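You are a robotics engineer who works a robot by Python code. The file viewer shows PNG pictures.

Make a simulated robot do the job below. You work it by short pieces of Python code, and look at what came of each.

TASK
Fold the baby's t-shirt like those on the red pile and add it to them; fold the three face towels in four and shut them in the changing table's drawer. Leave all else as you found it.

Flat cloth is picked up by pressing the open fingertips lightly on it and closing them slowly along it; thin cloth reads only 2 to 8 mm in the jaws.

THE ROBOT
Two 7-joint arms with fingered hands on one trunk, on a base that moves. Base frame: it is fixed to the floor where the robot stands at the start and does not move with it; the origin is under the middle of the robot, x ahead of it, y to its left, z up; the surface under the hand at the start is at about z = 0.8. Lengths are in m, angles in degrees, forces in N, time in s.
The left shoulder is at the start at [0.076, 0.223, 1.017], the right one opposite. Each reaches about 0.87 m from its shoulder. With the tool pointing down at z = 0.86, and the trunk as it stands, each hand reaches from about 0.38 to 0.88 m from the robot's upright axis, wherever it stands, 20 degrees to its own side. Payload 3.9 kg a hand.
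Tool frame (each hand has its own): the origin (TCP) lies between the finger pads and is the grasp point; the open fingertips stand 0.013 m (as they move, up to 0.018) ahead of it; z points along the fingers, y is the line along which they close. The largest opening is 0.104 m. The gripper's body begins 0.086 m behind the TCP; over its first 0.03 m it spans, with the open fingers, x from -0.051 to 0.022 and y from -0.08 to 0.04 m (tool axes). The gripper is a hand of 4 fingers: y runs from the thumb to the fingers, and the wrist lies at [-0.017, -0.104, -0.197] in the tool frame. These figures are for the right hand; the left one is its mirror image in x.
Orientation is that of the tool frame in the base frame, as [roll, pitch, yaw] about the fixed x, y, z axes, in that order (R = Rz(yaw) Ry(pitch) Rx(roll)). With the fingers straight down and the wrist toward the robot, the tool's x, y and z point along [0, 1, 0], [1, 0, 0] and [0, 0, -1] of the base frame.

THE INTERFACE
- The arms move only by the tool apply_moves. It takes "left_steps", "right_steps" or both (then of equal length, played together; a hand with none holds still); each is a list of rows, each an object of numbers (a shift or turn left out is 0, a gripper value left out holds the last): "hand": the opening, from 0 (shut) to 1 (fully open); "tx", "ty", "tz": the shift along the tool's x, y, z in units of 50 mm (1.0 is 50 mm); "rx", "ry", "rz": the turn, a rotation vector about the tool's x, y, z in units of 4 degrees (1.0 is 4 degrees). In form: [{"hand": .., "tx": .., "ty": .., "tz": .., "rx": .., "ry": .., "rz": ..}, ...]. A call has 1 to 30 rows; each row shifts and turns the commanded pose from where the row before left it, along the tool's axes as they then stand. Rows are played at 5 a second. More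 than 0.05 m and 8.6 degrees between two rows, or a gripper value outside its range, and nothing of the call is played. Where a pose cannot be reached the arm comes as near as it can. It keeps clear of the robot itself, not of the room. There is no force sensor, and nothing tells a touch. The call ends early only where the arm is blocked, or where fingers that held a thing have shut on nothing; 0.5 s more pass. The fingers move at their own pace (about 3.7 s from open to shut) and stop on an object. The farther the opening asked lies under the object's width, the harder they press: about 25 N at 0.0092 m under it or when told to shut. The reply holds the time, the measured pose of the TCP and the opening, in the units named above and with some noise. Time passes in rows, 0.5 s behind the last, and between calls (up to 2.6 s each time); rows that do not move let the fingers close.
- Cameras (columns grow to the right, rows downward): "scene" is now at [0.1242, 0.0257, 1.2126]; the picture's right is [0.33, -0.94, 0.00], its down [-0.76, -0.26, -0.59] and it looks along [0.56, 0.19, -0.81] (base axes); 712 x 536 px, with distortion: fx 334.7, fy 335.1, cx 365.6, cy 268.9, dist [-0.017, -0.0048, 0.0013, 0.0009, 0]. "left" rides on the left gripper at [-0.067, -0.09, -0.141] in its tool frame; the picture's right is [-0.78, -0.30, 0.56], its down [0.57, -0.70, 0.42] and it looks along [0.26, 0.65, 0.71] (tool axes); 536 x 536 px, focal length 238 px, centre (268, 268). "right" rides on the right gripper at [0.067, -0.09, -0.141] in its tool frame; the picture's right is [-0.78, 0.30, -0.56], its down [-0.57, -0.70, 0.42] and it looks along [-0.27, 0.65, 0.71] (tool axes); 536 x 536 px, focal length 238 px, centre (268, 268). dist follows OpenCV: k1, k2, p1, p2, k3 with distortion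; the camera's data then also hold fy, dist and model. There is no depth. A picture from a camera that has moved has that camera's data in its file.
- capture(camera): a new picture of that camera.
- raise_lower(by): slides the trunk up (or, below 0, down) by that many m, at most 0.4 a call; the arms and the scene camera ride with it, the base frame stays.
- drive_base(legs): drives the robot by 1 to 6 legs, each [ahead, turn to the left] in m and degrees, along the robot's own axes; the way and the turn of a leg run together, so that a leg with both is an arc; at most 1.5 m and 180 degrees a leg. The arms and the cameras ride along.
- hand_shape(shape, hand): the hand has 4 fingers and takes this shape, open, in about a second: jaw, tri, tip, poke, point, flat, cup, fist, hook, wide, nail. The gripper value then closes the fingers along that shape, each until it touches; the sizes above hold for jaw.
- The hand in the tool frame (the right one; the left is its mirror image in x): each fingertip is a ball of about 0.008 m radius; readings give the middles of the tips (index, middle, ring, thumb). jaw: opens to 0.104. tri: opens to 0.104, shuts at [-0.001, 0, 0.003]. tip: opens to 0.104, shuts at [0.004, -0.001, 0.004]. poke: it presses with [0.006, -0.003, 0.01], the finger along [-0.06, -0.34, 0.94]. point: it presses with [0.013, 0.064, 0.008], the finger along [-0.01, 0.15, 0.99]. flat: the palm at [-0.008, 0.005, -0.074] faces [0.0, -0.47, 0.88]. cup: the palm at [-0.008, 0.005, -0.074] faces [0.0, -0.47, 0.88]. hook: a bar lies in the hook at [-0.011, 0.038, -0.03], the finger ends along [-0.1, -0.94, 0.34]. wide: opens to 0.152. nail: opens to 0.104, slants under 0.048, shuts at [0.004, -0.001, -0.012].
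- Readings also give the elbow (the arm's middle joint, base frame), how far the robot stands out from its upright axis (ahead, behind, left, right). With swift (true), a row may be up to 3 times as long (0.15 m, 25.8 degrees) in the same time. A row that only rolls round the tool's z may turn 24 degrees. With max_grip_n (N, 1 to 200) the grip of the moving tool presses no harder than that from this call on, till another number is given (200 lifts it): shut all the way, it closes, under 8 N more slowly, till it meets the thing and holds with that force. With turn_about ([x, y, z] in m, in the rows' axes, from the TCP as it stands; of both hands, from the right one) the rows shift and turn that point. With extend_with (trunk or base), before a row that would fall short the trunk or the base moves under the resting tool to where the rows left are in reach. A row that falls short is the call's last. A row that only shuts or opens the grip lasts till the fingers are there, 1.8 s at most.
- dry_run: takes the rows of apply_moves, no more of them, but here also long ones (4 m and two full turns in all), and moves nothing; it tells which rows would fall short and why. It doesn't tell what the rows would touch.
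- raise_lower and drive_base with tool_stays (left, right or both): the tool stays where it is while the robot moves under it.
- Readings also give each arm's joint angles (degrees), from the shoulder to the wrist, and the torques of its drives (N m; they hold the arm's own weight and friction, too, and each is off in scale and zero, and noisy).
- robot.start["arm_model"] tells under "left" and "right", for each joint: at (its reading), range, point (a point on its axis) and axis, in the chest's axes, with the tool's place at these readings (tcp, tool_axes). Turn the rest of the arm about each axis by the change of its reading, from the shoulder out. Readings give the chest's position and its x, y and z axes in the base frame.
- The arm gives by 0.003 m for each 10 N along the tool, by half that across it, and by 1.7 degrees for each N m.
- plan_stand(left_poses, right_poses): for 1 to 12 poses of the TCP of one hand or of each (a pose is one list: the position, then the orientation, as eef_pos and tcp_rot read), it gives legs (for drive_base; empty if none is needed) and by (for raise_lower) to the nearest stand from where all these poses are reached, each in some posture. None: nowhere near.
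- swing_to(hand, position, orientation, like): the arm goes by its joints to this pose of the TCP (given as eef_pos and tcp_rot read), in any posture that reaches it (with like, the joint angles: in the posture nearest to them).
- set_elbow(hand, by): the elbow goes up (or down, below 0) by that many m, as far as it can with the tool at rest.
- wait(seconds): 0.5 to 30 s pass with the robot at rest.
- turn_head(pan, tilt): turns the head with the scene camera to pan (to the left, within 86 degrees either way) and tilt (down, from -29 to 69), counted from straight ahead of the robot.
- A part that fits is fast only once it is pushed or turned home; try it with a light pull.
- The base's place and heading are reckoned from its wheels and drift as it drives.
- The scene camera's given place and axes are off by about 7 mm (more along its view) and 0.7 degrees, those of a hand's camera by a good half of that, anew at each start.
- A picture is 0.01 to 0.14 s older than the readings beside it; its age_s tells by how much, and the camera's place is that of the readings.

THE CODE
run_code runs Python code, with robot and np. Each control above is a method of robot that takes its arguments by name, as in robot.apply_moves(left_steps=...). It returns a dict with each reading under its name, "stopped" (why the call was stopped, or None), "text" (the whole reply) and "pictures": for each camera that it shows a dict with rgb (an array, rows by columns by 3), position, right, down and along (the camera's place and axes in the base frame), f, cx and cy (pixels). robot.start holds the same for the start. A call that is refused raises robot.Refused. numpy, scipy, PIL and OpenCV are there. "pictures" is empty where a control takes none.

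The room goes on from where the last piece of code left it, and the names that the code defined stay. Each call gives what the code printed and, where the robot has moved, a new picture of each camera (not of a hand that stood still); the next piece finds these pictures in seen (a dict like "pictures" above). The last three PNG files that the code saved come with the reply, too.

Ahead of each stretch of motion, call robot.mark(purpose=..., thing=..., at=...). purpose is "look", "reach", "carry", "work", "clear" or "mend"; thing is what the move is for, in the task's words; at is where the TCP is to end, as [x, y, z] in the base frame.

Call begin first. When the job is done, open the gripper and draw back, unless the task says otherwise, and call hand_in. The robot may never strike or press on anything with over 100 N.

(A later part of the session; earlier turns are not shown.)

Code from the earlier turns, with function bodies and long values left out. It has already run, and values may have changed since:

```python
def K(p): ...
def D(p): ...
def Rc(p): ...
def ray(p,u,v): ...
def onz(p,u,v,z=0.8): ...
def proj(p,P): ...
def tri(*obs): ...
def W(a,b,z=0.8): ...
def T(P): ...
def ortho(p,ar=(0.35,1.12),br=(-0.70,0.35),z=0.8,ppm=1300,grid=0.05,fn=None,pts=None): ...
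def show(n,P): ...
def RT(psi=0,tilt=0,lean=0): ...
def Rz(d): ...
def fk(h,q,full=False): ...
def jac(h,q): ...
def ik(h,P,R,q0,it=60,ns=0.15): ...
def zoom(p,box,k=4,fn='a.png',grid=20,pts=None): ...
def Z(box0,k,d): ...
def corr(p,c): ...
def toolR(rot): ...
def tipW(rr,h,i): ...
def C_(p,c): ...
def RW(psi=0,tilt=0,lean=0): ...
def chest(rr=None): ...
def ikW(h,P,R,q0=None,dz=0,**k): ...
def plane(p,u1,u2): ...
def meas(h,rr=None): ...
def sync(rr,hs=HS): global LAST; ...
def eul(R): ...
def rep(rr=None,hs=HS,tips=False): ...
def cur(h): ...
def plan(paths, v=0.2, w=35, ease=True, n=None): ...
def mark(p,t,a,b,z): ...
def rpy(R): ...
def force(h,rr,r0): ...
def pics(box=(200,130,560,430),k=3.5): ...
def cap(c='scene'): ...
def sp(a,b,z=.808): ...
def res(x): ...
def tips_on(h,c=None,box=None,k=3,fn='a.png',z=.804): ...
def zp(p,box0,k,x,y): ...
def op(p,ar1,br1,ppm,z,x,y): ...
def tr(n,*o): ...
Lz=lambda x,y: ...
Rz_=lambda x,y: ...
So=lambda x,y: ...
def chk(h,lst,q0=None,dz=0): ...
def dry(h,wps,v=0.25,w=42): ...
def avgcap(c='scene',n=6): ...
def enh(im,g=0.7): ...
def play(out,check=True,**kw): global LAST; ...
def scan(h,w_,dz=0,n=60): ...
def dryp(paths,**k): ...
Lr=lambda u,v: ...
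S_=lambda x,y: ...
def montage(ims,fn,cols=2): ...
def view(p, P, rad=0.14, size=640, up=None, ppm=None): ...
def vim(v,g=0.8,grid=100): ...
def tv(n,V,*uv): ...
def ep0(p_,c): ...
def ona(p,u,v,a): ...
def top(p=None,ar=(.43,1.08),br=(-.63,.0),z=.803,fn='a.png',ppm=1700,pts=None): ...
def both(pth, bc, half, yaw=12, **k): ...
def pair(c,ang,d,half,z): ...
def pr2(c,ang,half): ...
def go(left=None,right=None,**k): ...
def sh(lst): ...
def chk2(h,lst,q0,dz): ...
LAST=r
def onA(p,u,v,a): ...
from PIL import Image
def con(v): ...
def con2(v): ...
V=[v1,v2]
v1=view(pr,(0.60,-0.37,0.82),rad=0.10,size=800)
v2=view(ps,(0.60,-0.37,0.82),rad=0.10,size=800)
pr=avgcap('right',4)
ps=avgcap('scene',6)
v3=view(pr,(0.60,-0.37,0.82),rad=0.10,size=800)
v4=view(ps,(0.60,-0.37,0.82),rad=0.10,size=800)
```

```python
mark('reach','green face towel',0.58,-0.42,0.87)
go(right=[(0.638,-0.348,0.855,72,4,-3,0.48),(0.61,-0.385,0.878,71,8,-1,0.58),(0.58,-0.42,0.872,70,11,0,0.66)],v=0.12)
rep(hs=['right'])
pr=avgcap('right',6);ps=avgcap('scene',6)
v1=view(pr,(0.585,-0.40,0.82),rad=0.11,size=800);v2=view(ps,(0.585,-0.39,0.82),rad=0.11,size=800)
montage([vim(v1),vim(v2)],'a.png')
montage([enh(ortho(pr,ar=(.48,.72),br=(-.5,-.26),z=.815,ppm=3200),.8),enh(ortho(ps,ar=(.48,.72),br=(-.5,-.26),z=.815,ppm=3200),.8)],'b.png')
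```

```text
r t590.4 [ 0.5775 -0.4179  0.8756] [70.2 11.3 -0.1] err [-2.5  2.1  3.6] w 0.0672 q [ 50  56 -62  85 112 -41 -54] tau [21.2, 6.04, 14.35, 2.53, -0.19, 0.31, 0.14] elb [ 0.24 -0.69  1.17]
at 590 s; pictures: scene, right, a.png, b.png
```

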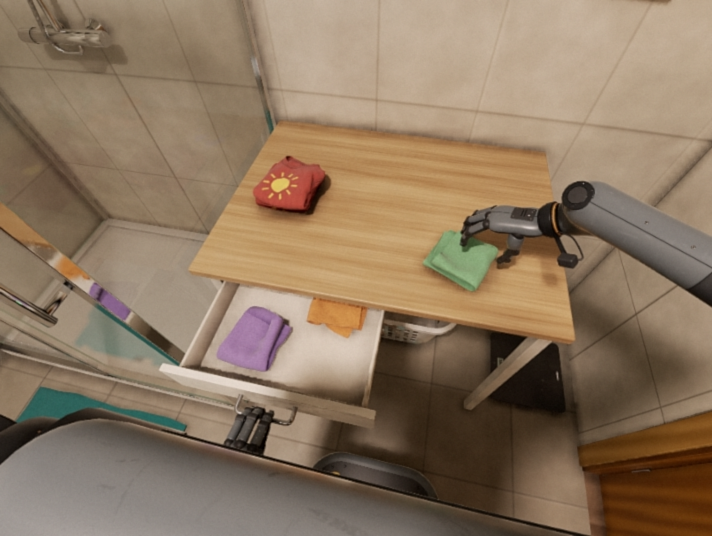

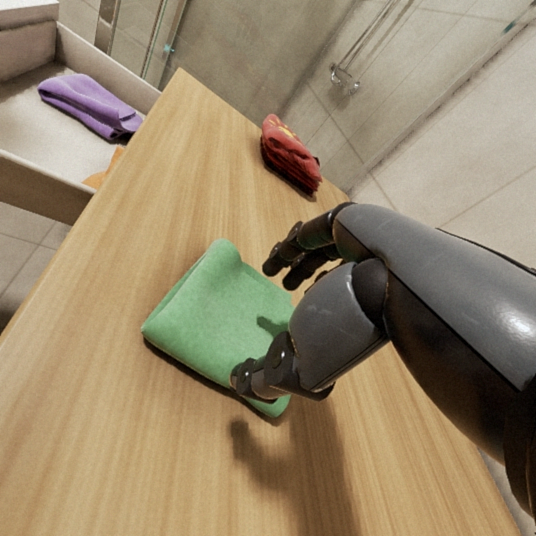

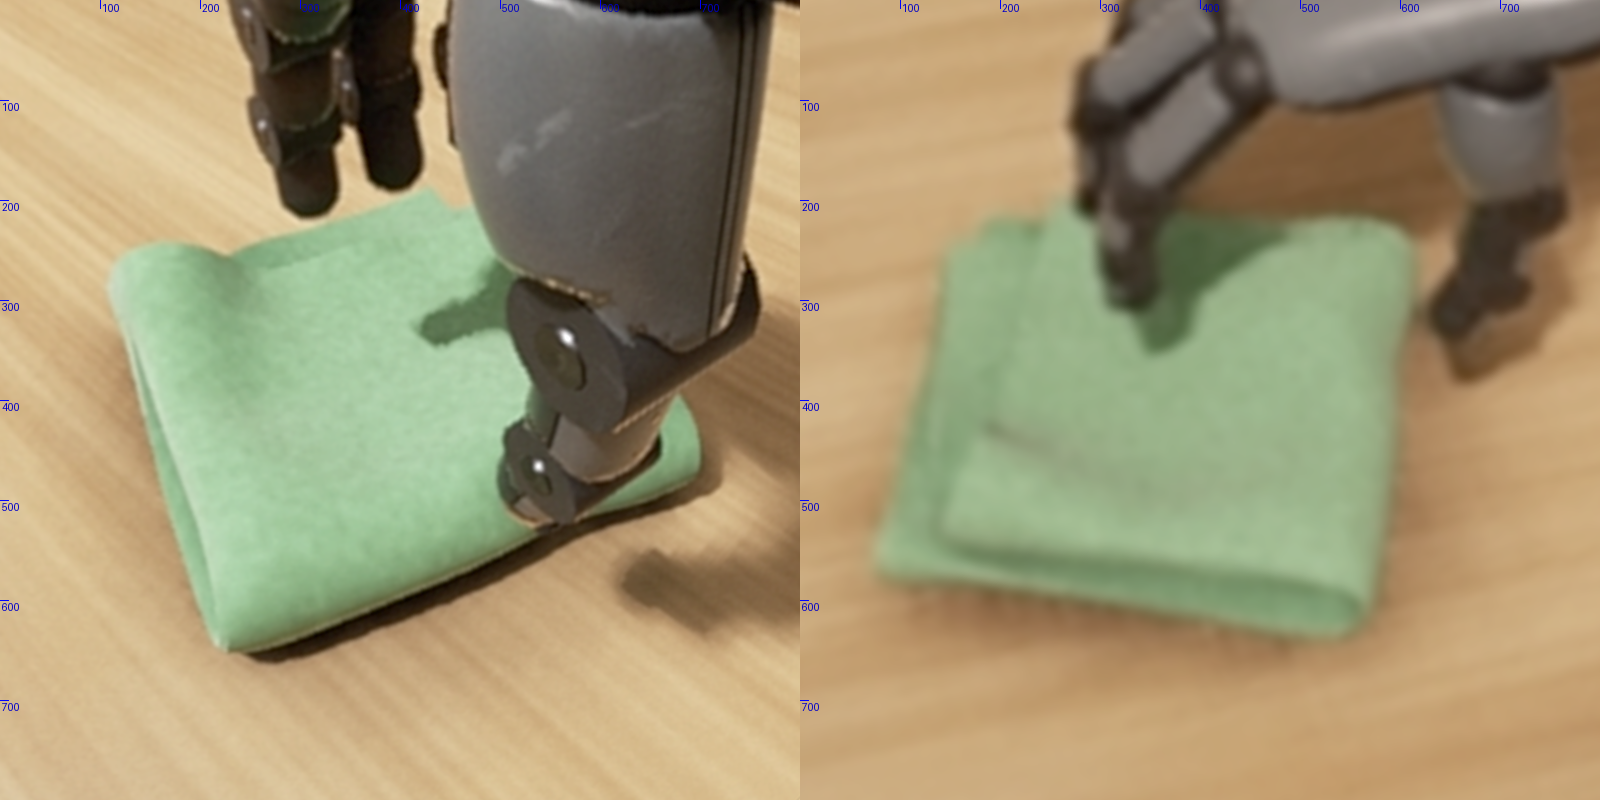

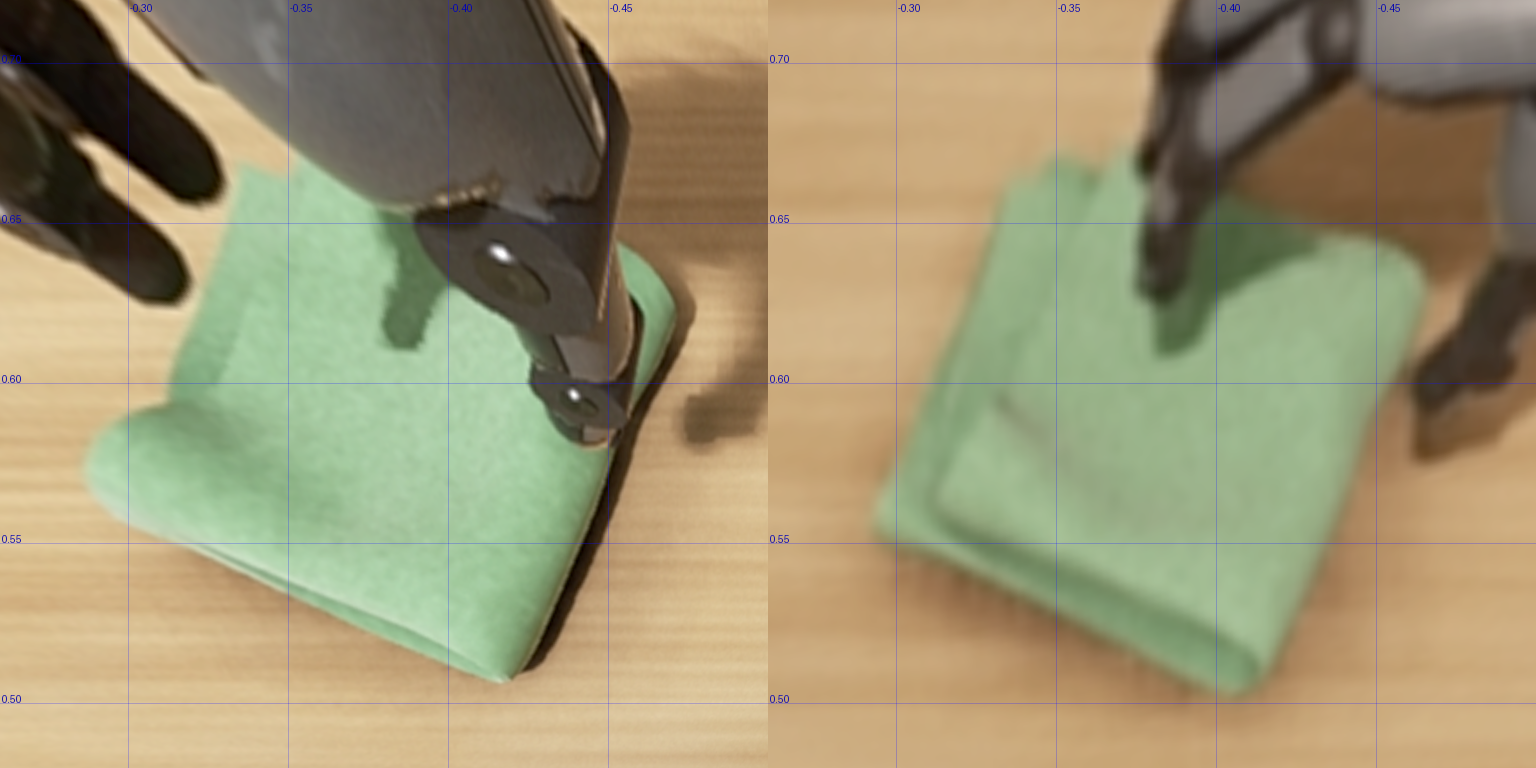

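```python
mark('reach','green face towel',0.580,-0.421,0.8155)
go(right=[(0.580,-0.422,0.845,68,10,0,0.69),(0.580,-0.422,0.8155,67,10,0,0.68)],v=0.08)
rep(hs=['right'])
go(right=[(0.580,-0.422,0.8125,67,17,0,0.0)],n=12,ease=False,max_grip_n=20)
rep(hs=['right'],tips=True)
pr=avgcap('right',4);ps=avgcap('scene',5)
v1=view(pr,(0.58,-0.41,0.82),rad=0.10,size=800);v2=view(ps,(0.58,-0.41,0.82),rad=0.10,size=800)
montage([vim(v1),vim(v2)],'a.png')
```

```text
r t591.8 [ 0.5781 -0.4195  0.8219] [67.4 10.4 -0.3] err [-1.9  2.5  6.4] w 0.0705 q [ 47  51 -63  79 109 -37 -56] tau [18.51, 5.1, 9.87, 2.41, -0.45, 0.21, 0.17] elb [ 0.24 -0.67  1.14]
r t594.6 [ 0.5782 -0.4193  0.8194] [67.3 17.6 -0.2] err [-1.8  2.7  6.9] w 0.0159 q [ 41  49 -55  76 116 -39 -68] tau [16.92, 5.23, 8.32, 1.58, -0.79, -0.08, 0.12] elb [ 0.23 -0.67  1.12]
   tips [[0.008, 0.0152, 0.0037], [-0.0105, 0.0171, 0.0044], [-0.0298, 0.0119, 0.0006], [0.0005, -0.0114, 0.0017]]
at 597 s; pictures: scene, right, a.png
```

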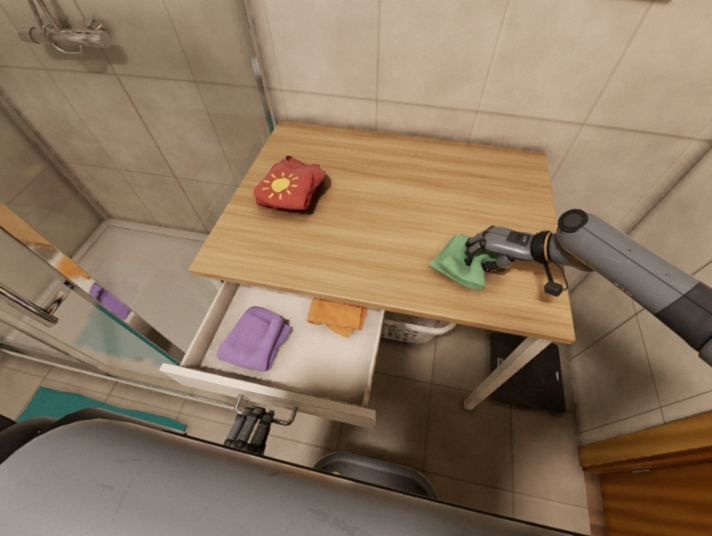

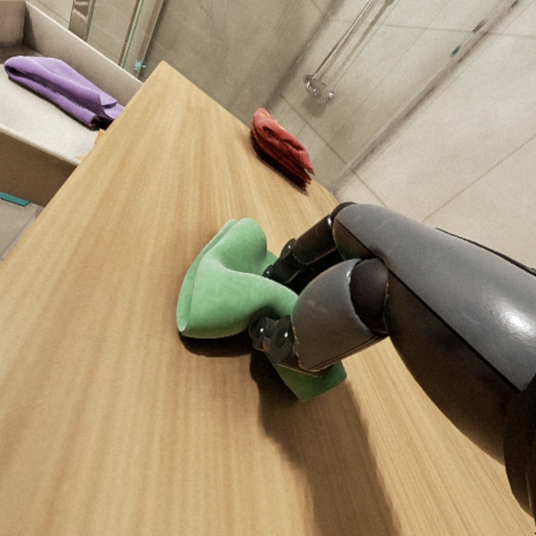

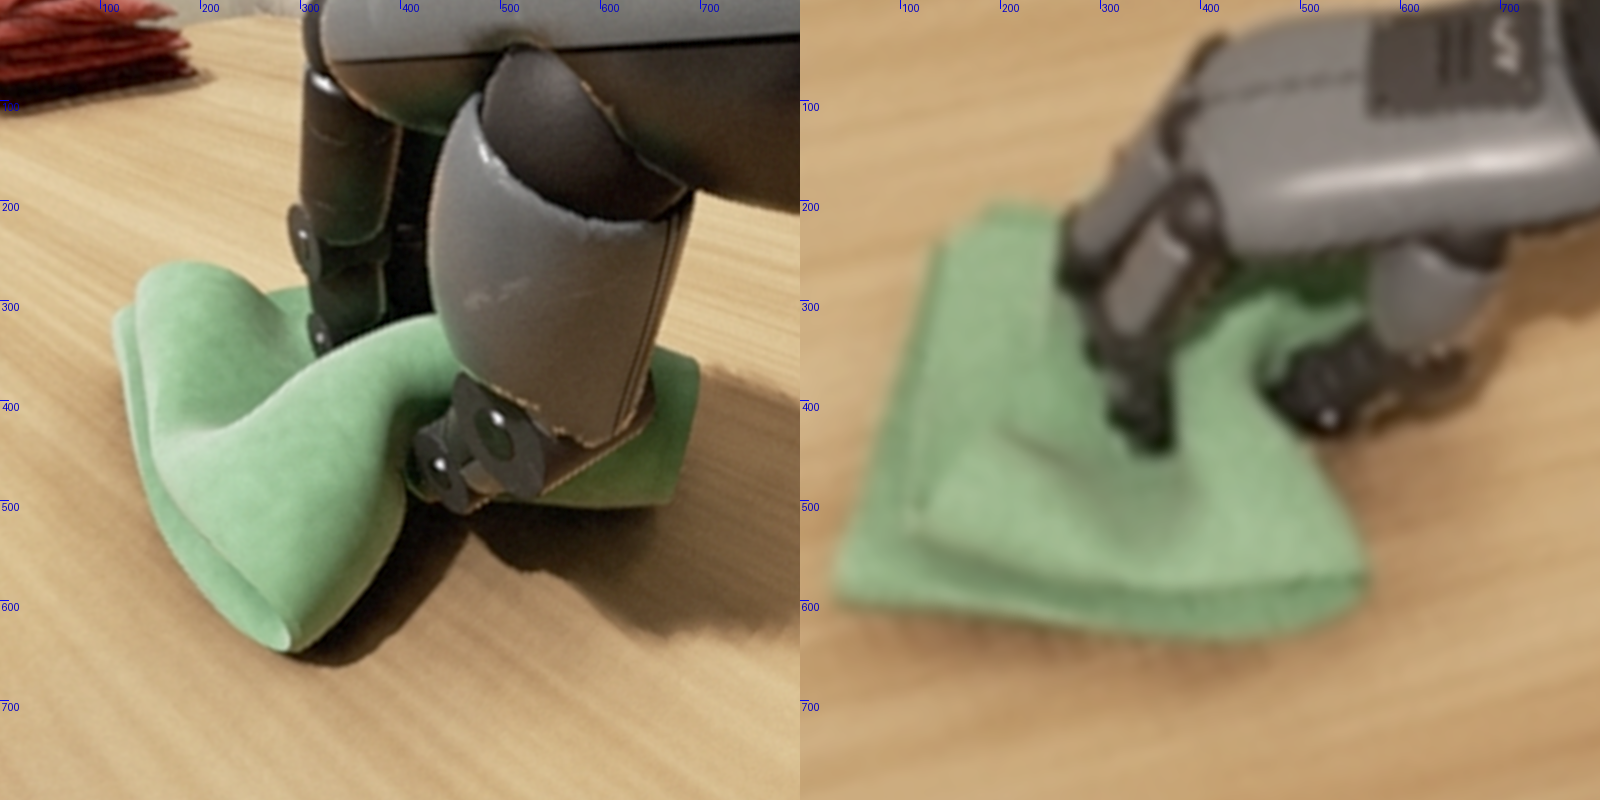

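```python
mark('carry','green face towel',0.322,-0.125,0.705)
path=[(0.585,-0.41,0.855,68,22,0,0.0),(0.585,-0.37,0.925,71,23,0,0.0),(0.47,-0.22,0.945,80,24,0,0.0),(0.345,-0.085,0.915,88,25,0,0.0),(0.324,-0.056,0.85,90,26,0,0.0),(0.324,-0.054,0.80,90,26,0,0.0)]
dryp({'right':path+[(0.324,-0.09,0.745,90,24,0,0),(0.324,-0.125,0.707,90,14,0,0)]},v=0.2)
go(right=path,v=0.16)
rep(hs=['right'],tips=True)
pr=avgcap('right',4);ps=avgcap('scene',6)
va=view(pr,(0.324,-0.04,0.75),rad=0.12,size=800);vb=view(ps,(0.324,-0.04,0.75),rad=0.13,size=800)
montage([vim(va),vim(vb)],'a.png')
```

```text
20 every row is in reach
r t601.4 [ 0.3211 -0.0525  0.8038] [90.2 26.3 -0.6] err [-2.9  1.5  3.8] w 0.0084 q [ 43  22 -88  95  50 -11  -8] tau [14.0, -2.01, 11.24, 6.33, -1.14, 0.83, 0.18] elb [ 0.24 -0.55  1.05]
   tips [[0.0086, 0.0134, 0.0053], [-0.0104, 0.0132, 0.0034], [-0.0298, 0.0064, 0.0016], [0.002, -0.0113, 0.0022]]
at 602 s; pictures: scene, right, a.png
```

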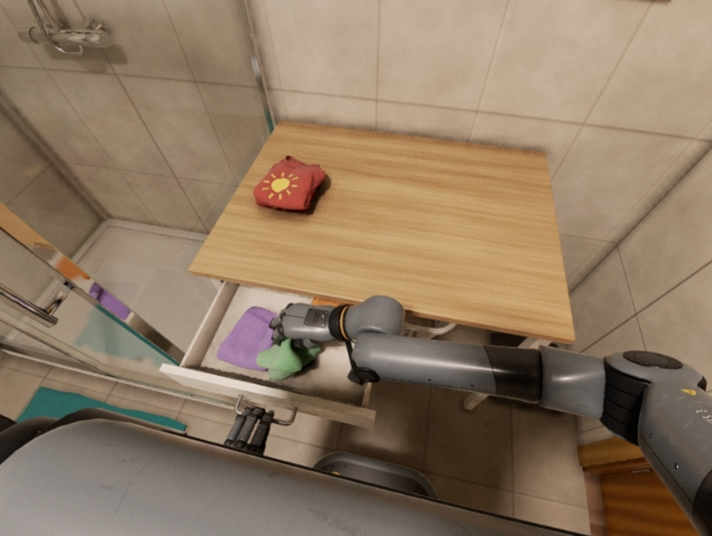

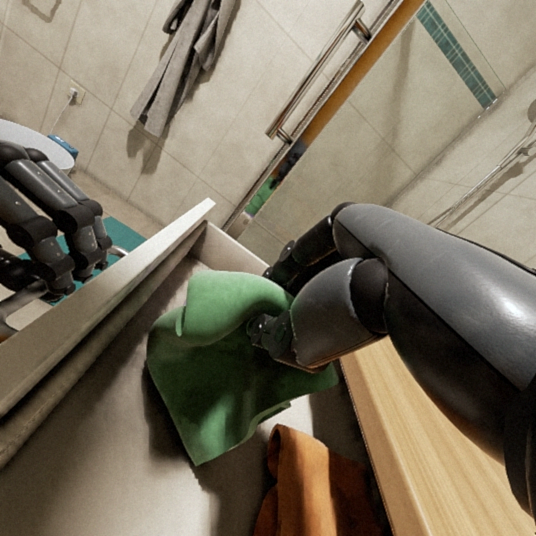

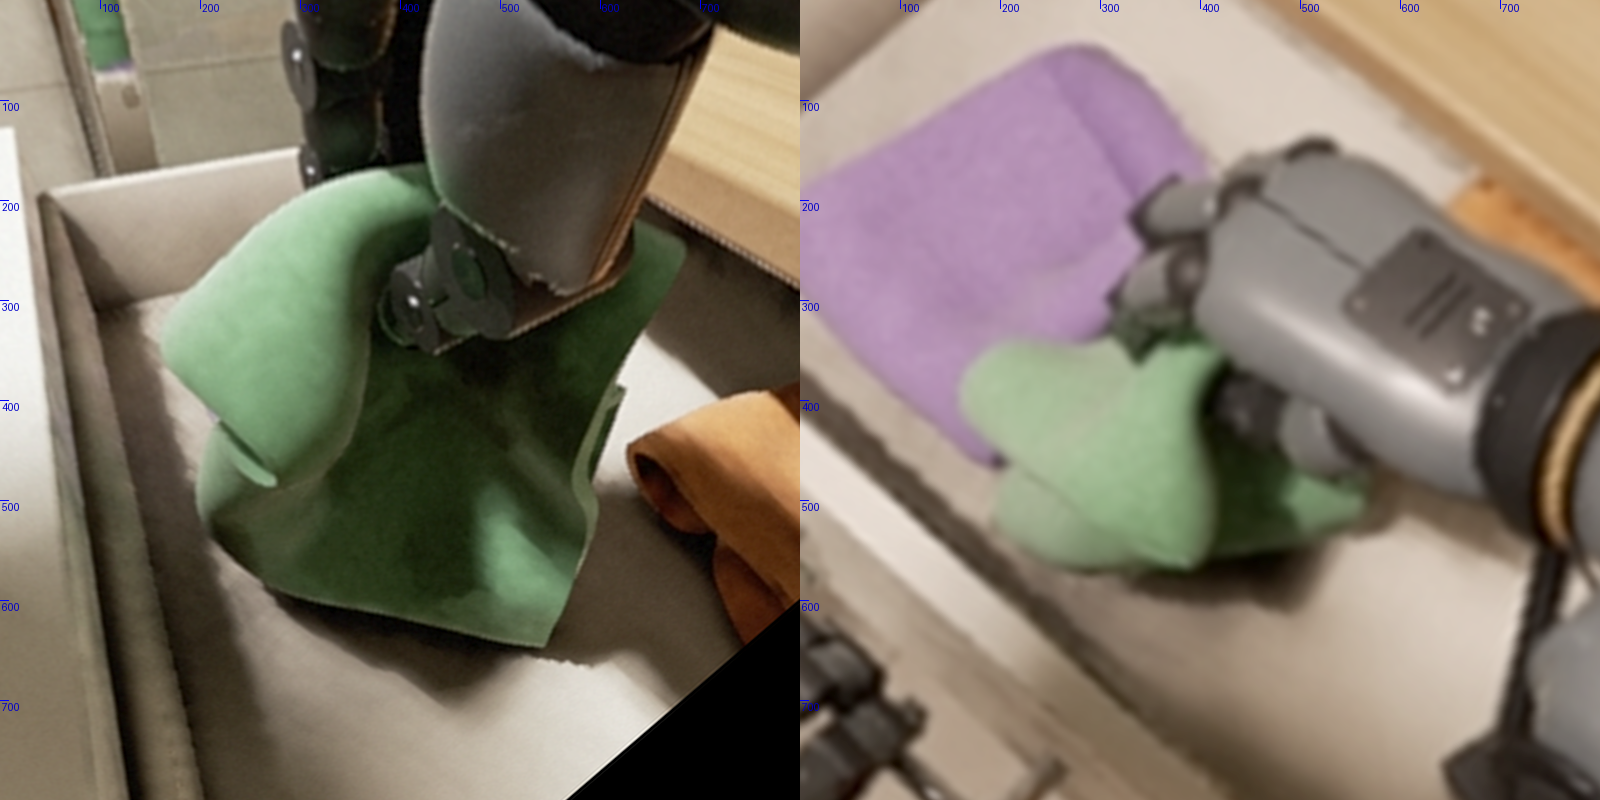

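```python
V=[va,vb]
tv('L4 corner',V,(545,645),(567,512));tv('near corner fold',V,(275,484),(392,567));tv('near low',V,(268,585),(280,572))
for z in (0.685,0.70,0.72,0.74): print(z,T(onz(va,545,645,z)).round(3),T(onz(va,268,585,z)).round(3),T(onz(va,620,388,z)).round(3))
pl=avgcap('left',4);Image.fromarray(pl['rgb']).resize((1072,1072),Image.LANCZOS).save('l.png')
ps=avgcap('scene',10);vb2=view(ps,(0.324,-0.05,0.73),rad=0.09,size=900);pr=avgcap('right',8);va2=view(pr,(0.324,-0.05,0.73),rad=0.10,size=900)
montage([vim(va2,.55),vim(vb2,.6)],'a.png')
```

```text
L4 corner [ 0.3612 -0.0855  0.6591] [0.0015 0.0015]
near corner fold [ 0.2738 -0.0839  0.7767] [0.0013 0.0013]
near low [ 0.2755 -0.0283  0.669 ] [0.0016 0.0016]
0.685 [ 0.348 -0.097  0.685] [ 0.275 -0.039  0.685] [ 0.45  -0.003  0.685]
0.7 [ 0.341 -0.104  0.7  ] [ 0.274 -0.05   0.7  ] [ 0.435 -0.017  0.7  ]
0.72 [ 0.332 -0.113  0.72 ] [ 0.272 -0.065  0.72 ] [ 0.416 -0.035  0.72 ]
0.74 [ 0.323 -0.122  0.74 ] [ 0.27 -0.08  0.74] [ 0.397 -0.053  0.74 ]
at 602 s; pictures: l.png, a.png
```

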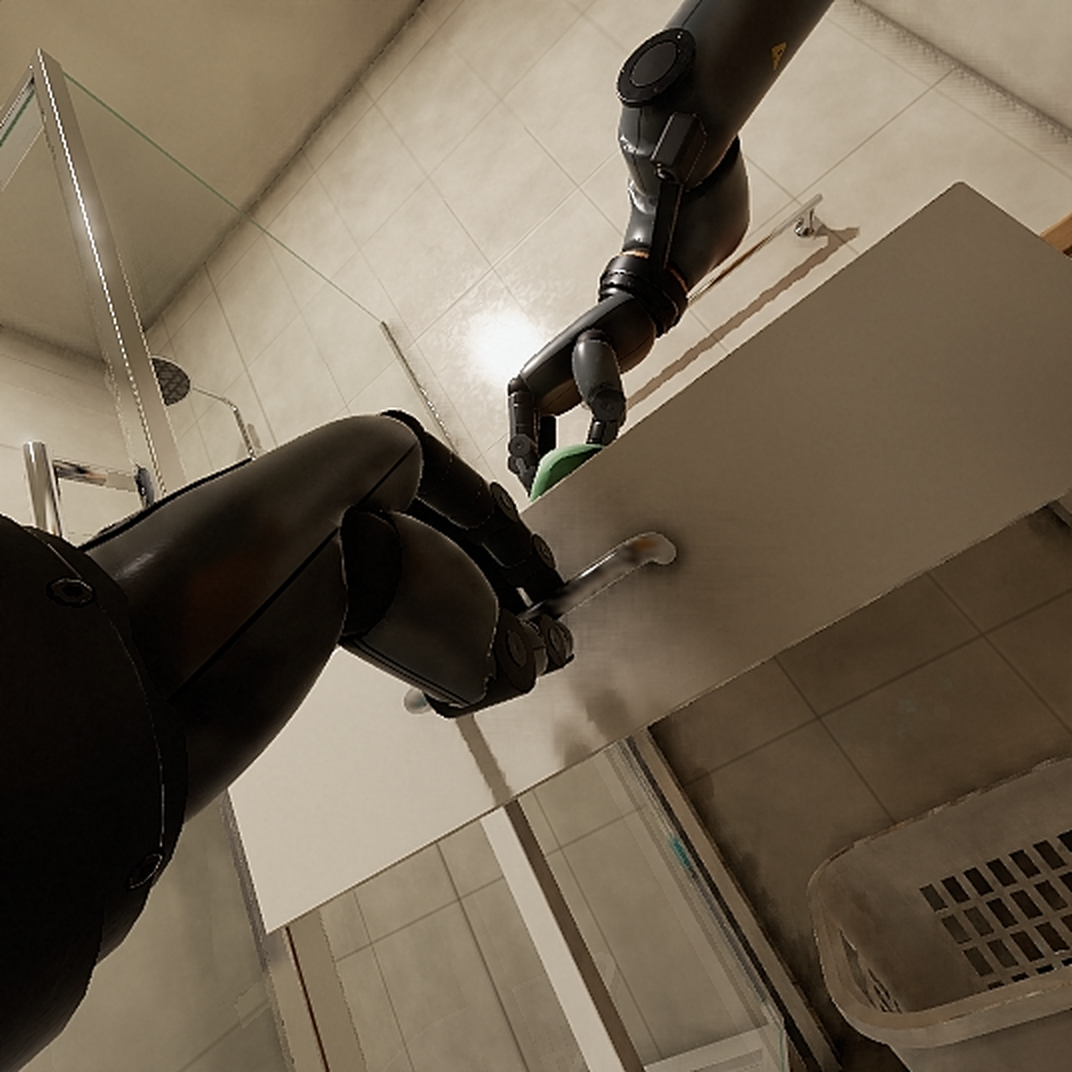

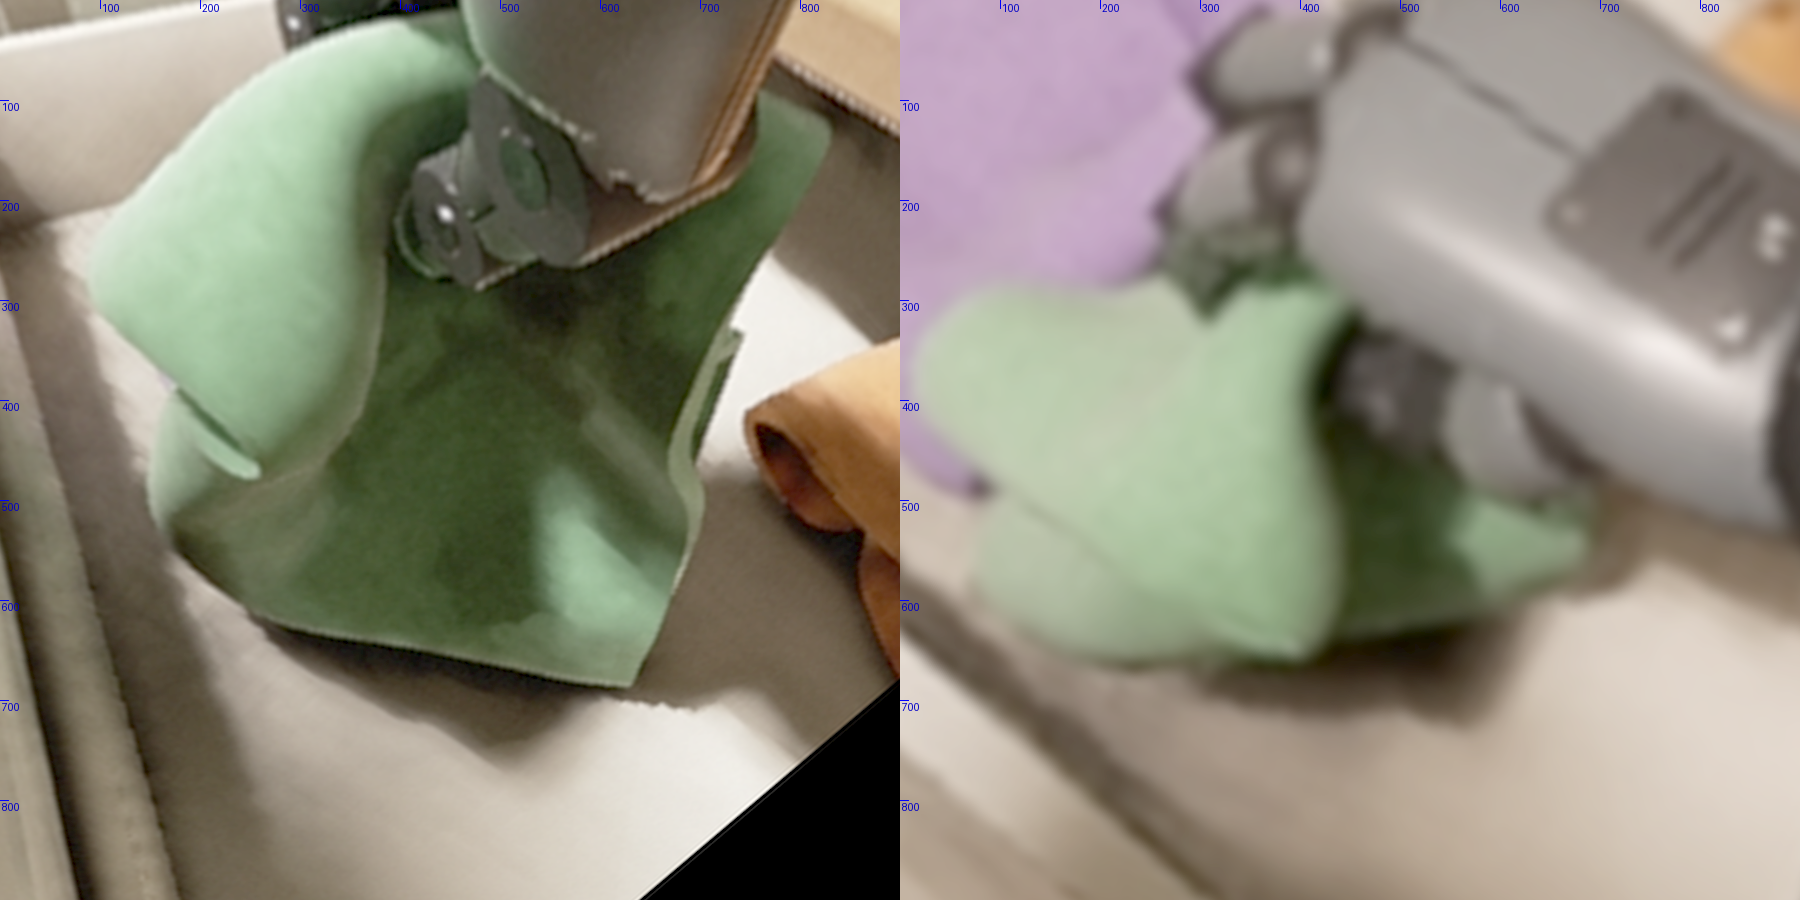

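```python
mark('mend','green face towel',0.324,-0.035,0.83)
go(right=[(0.324,-0.035,0.83,90,42,0,0.0)],v=0.06,w=25)
rep(hs=['right'],tips=True)
ps=avgcap('scene',8);vb=view(ps,(0.324,-0.03,0.76),rad=0.11,size=900);pr=avgcap('right',6);va=view(pr,(0.324,-0.03,0.76),rad=0.11,size=900)
montage([vim(va,.55),vim(vb,.6)],'a.png')
```

```text
r t603.5 [ 0.3215 -0.0342  0.8337] [90.1 42.1 -0.3] err [-2.5  0.8  3.7] w 0.0081 q [ 49  22 -96  93  56  13  -8] tau [16.06, -2.21, 11.19, 5.29, -1.22, 1.02, 0.21] elb [ 0.26 -0.55  1.07]
   tips [[0.008, 0.0143, 0.0046], [-0.0105, 0.0139, 0.0053], [-0.0295, 0.0073, 0.001], [0.0011, -0.0101, 0.0016]]
at 605 s; pictures: scene, right, a.png
```

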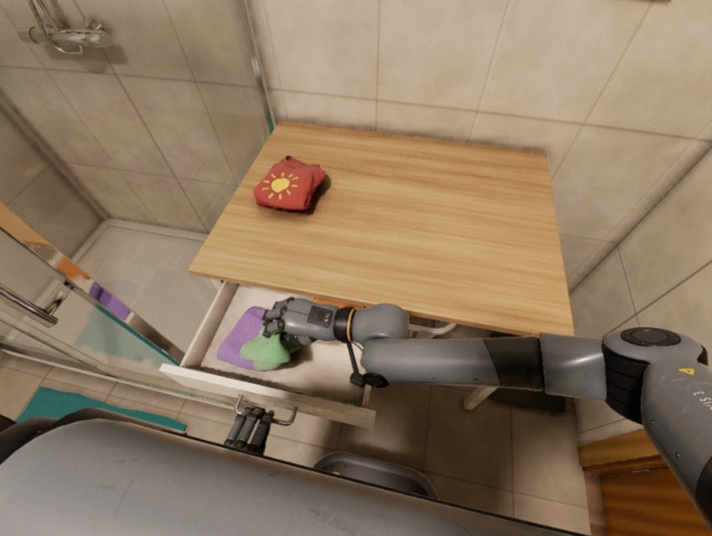

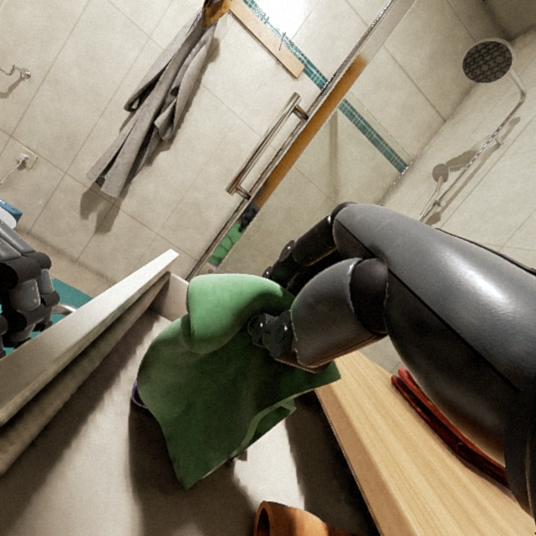

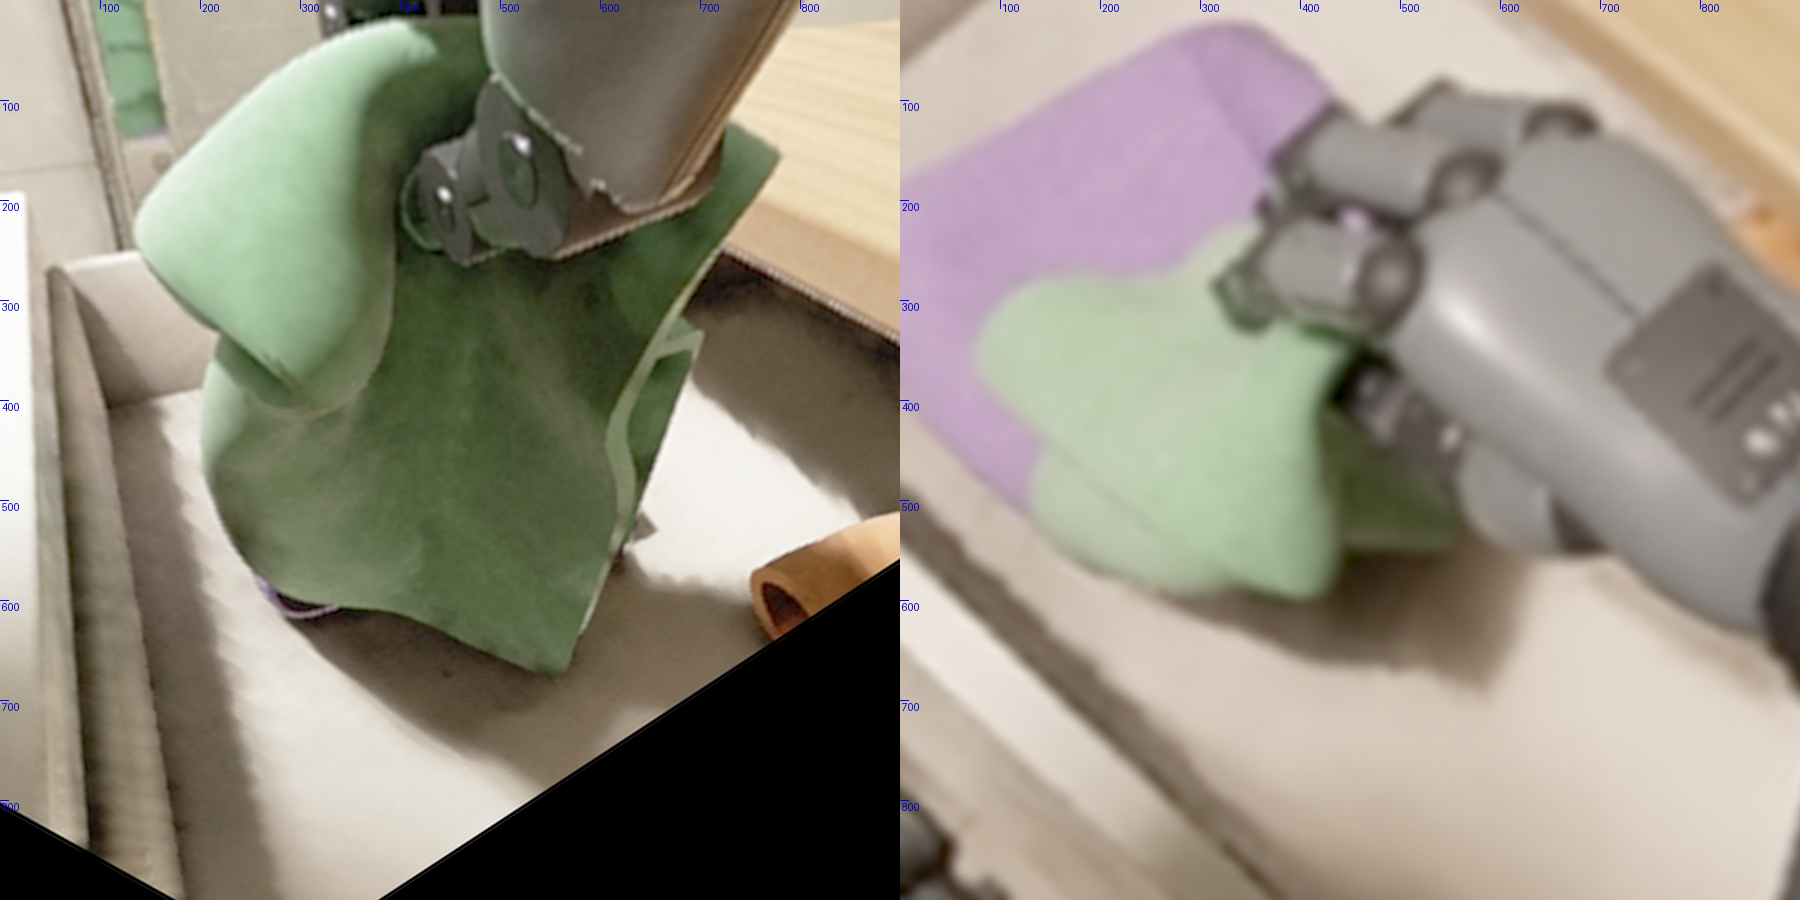

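```python
V=[va,vb]
tv('L4 corner',V,(562,678),(560,545))
P=T(LAST['right_eef_pos'])
for z in (0.69,0.70,0.71,0.72,0.73,0.74):
    c=T(onz(va,562,678,z));e=T(onz(vb,560,545,z));print(z,c.round(3),e.round(3),np.linalg.norm(c-P).round(3),T(onz(va,275,592,z)).round(3))
print(T(pr['position']))
```

```text
L4 corner [ 0.352  -0.0453  0.6814] [0.001 0.001]
0.69 [ 0.349 -0.052  0.69 ] [ 0.348 -0.047  0.69 ] 0.147 [0.283 0.014 0.69 ]
0.7 [ 0.344 -0.059  0.7  ] [ 0.345 -0.05   0.7  ] 0.138 [0.281 0.003 0.7  ]
0.71 [ 0.339 -0.067  0.71 ] [ 0.341 -0.053  0.71 ] 0.129 [ 0.28  -0.008  0.71 ]
0.72 [ 0.334 -0.074  0.72 ] [ 0.338 -0.056  0.72 ] 0.121 [ 0.279 -0.019  0.72 ]
0.73 [ 0.329 -0.081  0.73 ] [ 0.334 -0.058  0.73 ] 0.114 [ 0.277 -0.03   0.73 ]
0.74 [ 0.324 -0.089  0.74 ] [ 0.331 -0.061  0.74 ] 0.108 [ 0.276 -0.041  0.74 ]
[ 0.25614022 -0.19093144  0.87808395]
at 605 s; pictures: none, as the robot has not moved
```

```python
mark('carry','green face towel',0.324,-0.04,0.795)
path=[(0.324,0.0,0.868,90,42,-2,0.0),(0.324,0.07,0.87,90,42,-4,0.0),(0.324,0.082,0.85,90,42,-4,0.0),(0.324,0.06,0.835,90,41,-3,0.0),(0.324,0.01,0.822,90,38,-1,0.0),(0.324,-0.04,0.795,90,33,0,0.0)]
d=dryp({'right':path},v=0.1)
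go(right=path,v=0.1)
rep(hs=['right'],tips=True)
ps=avgcap('scene',6);vb=view(ps,(0.324,0.0,0.73),rad=0.13,size=900);pr=avgcap('right',5);va=view(pr,(0.324,-0.02,0.74),rad=0.11,size=900)
montage([vim(va,.55),vim(vb,.6)],'a.png')
```

```text
16 every row is in reach
r t608.9 [ 0.3209 -0.0389  0.7988] [90.5 33.2 -0.2] err [-3.1  1.1  3.8] w 0.0081 q [ 47  20 -95  90  55   3  -8] tau [15.1, -2.16, 10.58, 5.12, -0.91, 0.8, 0.19] elb [ 0.26 -0.54  1.06]
   tips [[0.0073, 0.0148, 0.0052], [-0.0101, 0.013, 0.0041], [-0.0302, 0.006, 0.0006], [0.0011, -0.0101, 0.0016]]
at 609 s; pictures: scene, right, a.png
```

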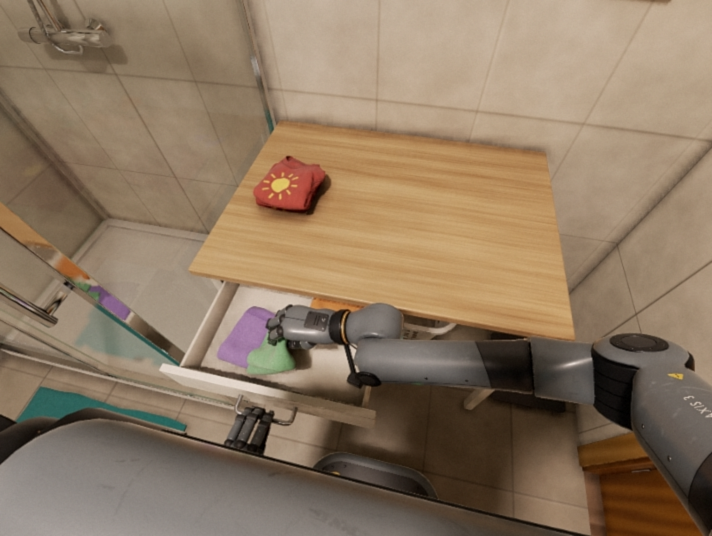

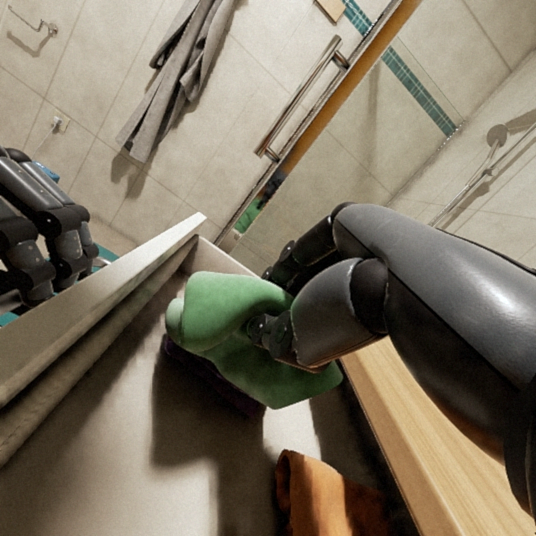

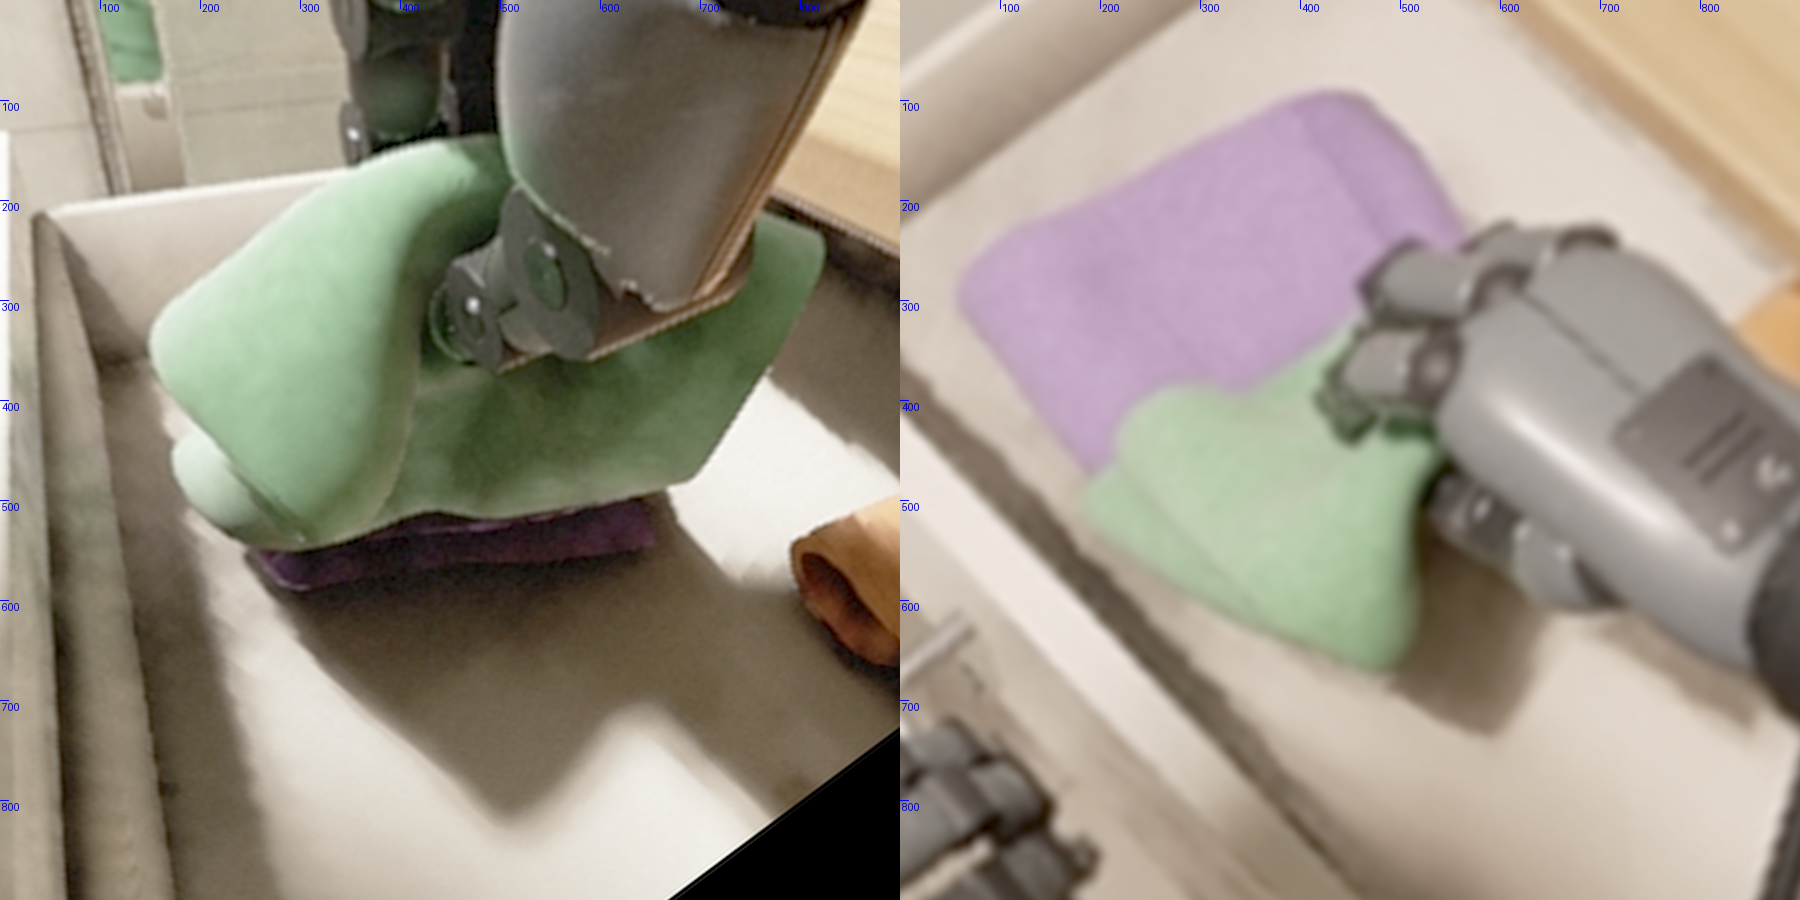

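```python
mark('carry','green face towel',0.324,-0.132,0.708)
path=[(0.324,-0.07,0.766,90,28,0,0.0),(0.324,-0.104,0.733,90,20,0,0.0),(0.324,-0.132,0.708,90,12,0,0.0)]
go(right=path,v=0.08,w=20)
rep(hs=['right'],tips=True)
ps=avgcap('scene',6);vb=view(ps,(0.324,-0.06,0.70),rad=0.15,size=900);pr=avgcap('right',5);va=view(pr,(0.324,-0.09,0.70),rad=0.11,size=900)
montage([vim(va,.6),vim(vb,.7)],'a.png')
top(ps,ar=(.22,.5),br=(-.24,.2),z=.695,fn='b.png',ppm=2400)
```

```text
r t611.2 [ 0.3216 -0.1302  0.7123] [90.1 12.2 -0.1] err [-2.4  1.8  4.3] w 0.0078 q [ 42  25 -93  90  52 -16 -10] tau [13.32, -0.49, 9.68, 5.5, -1.03, 0.47, 0.15] elb [ 0.24 -0.57  1.05]
   tips [[0.0081, 0.0134, 0.0039], [-0.011, 0.0115, 0.0035], [-0.0302, 0.006, 0.0006], [0.0011, -0.0116, 0.0033]]
at 611 s; pictures: scene, right, a.png, b.png
```

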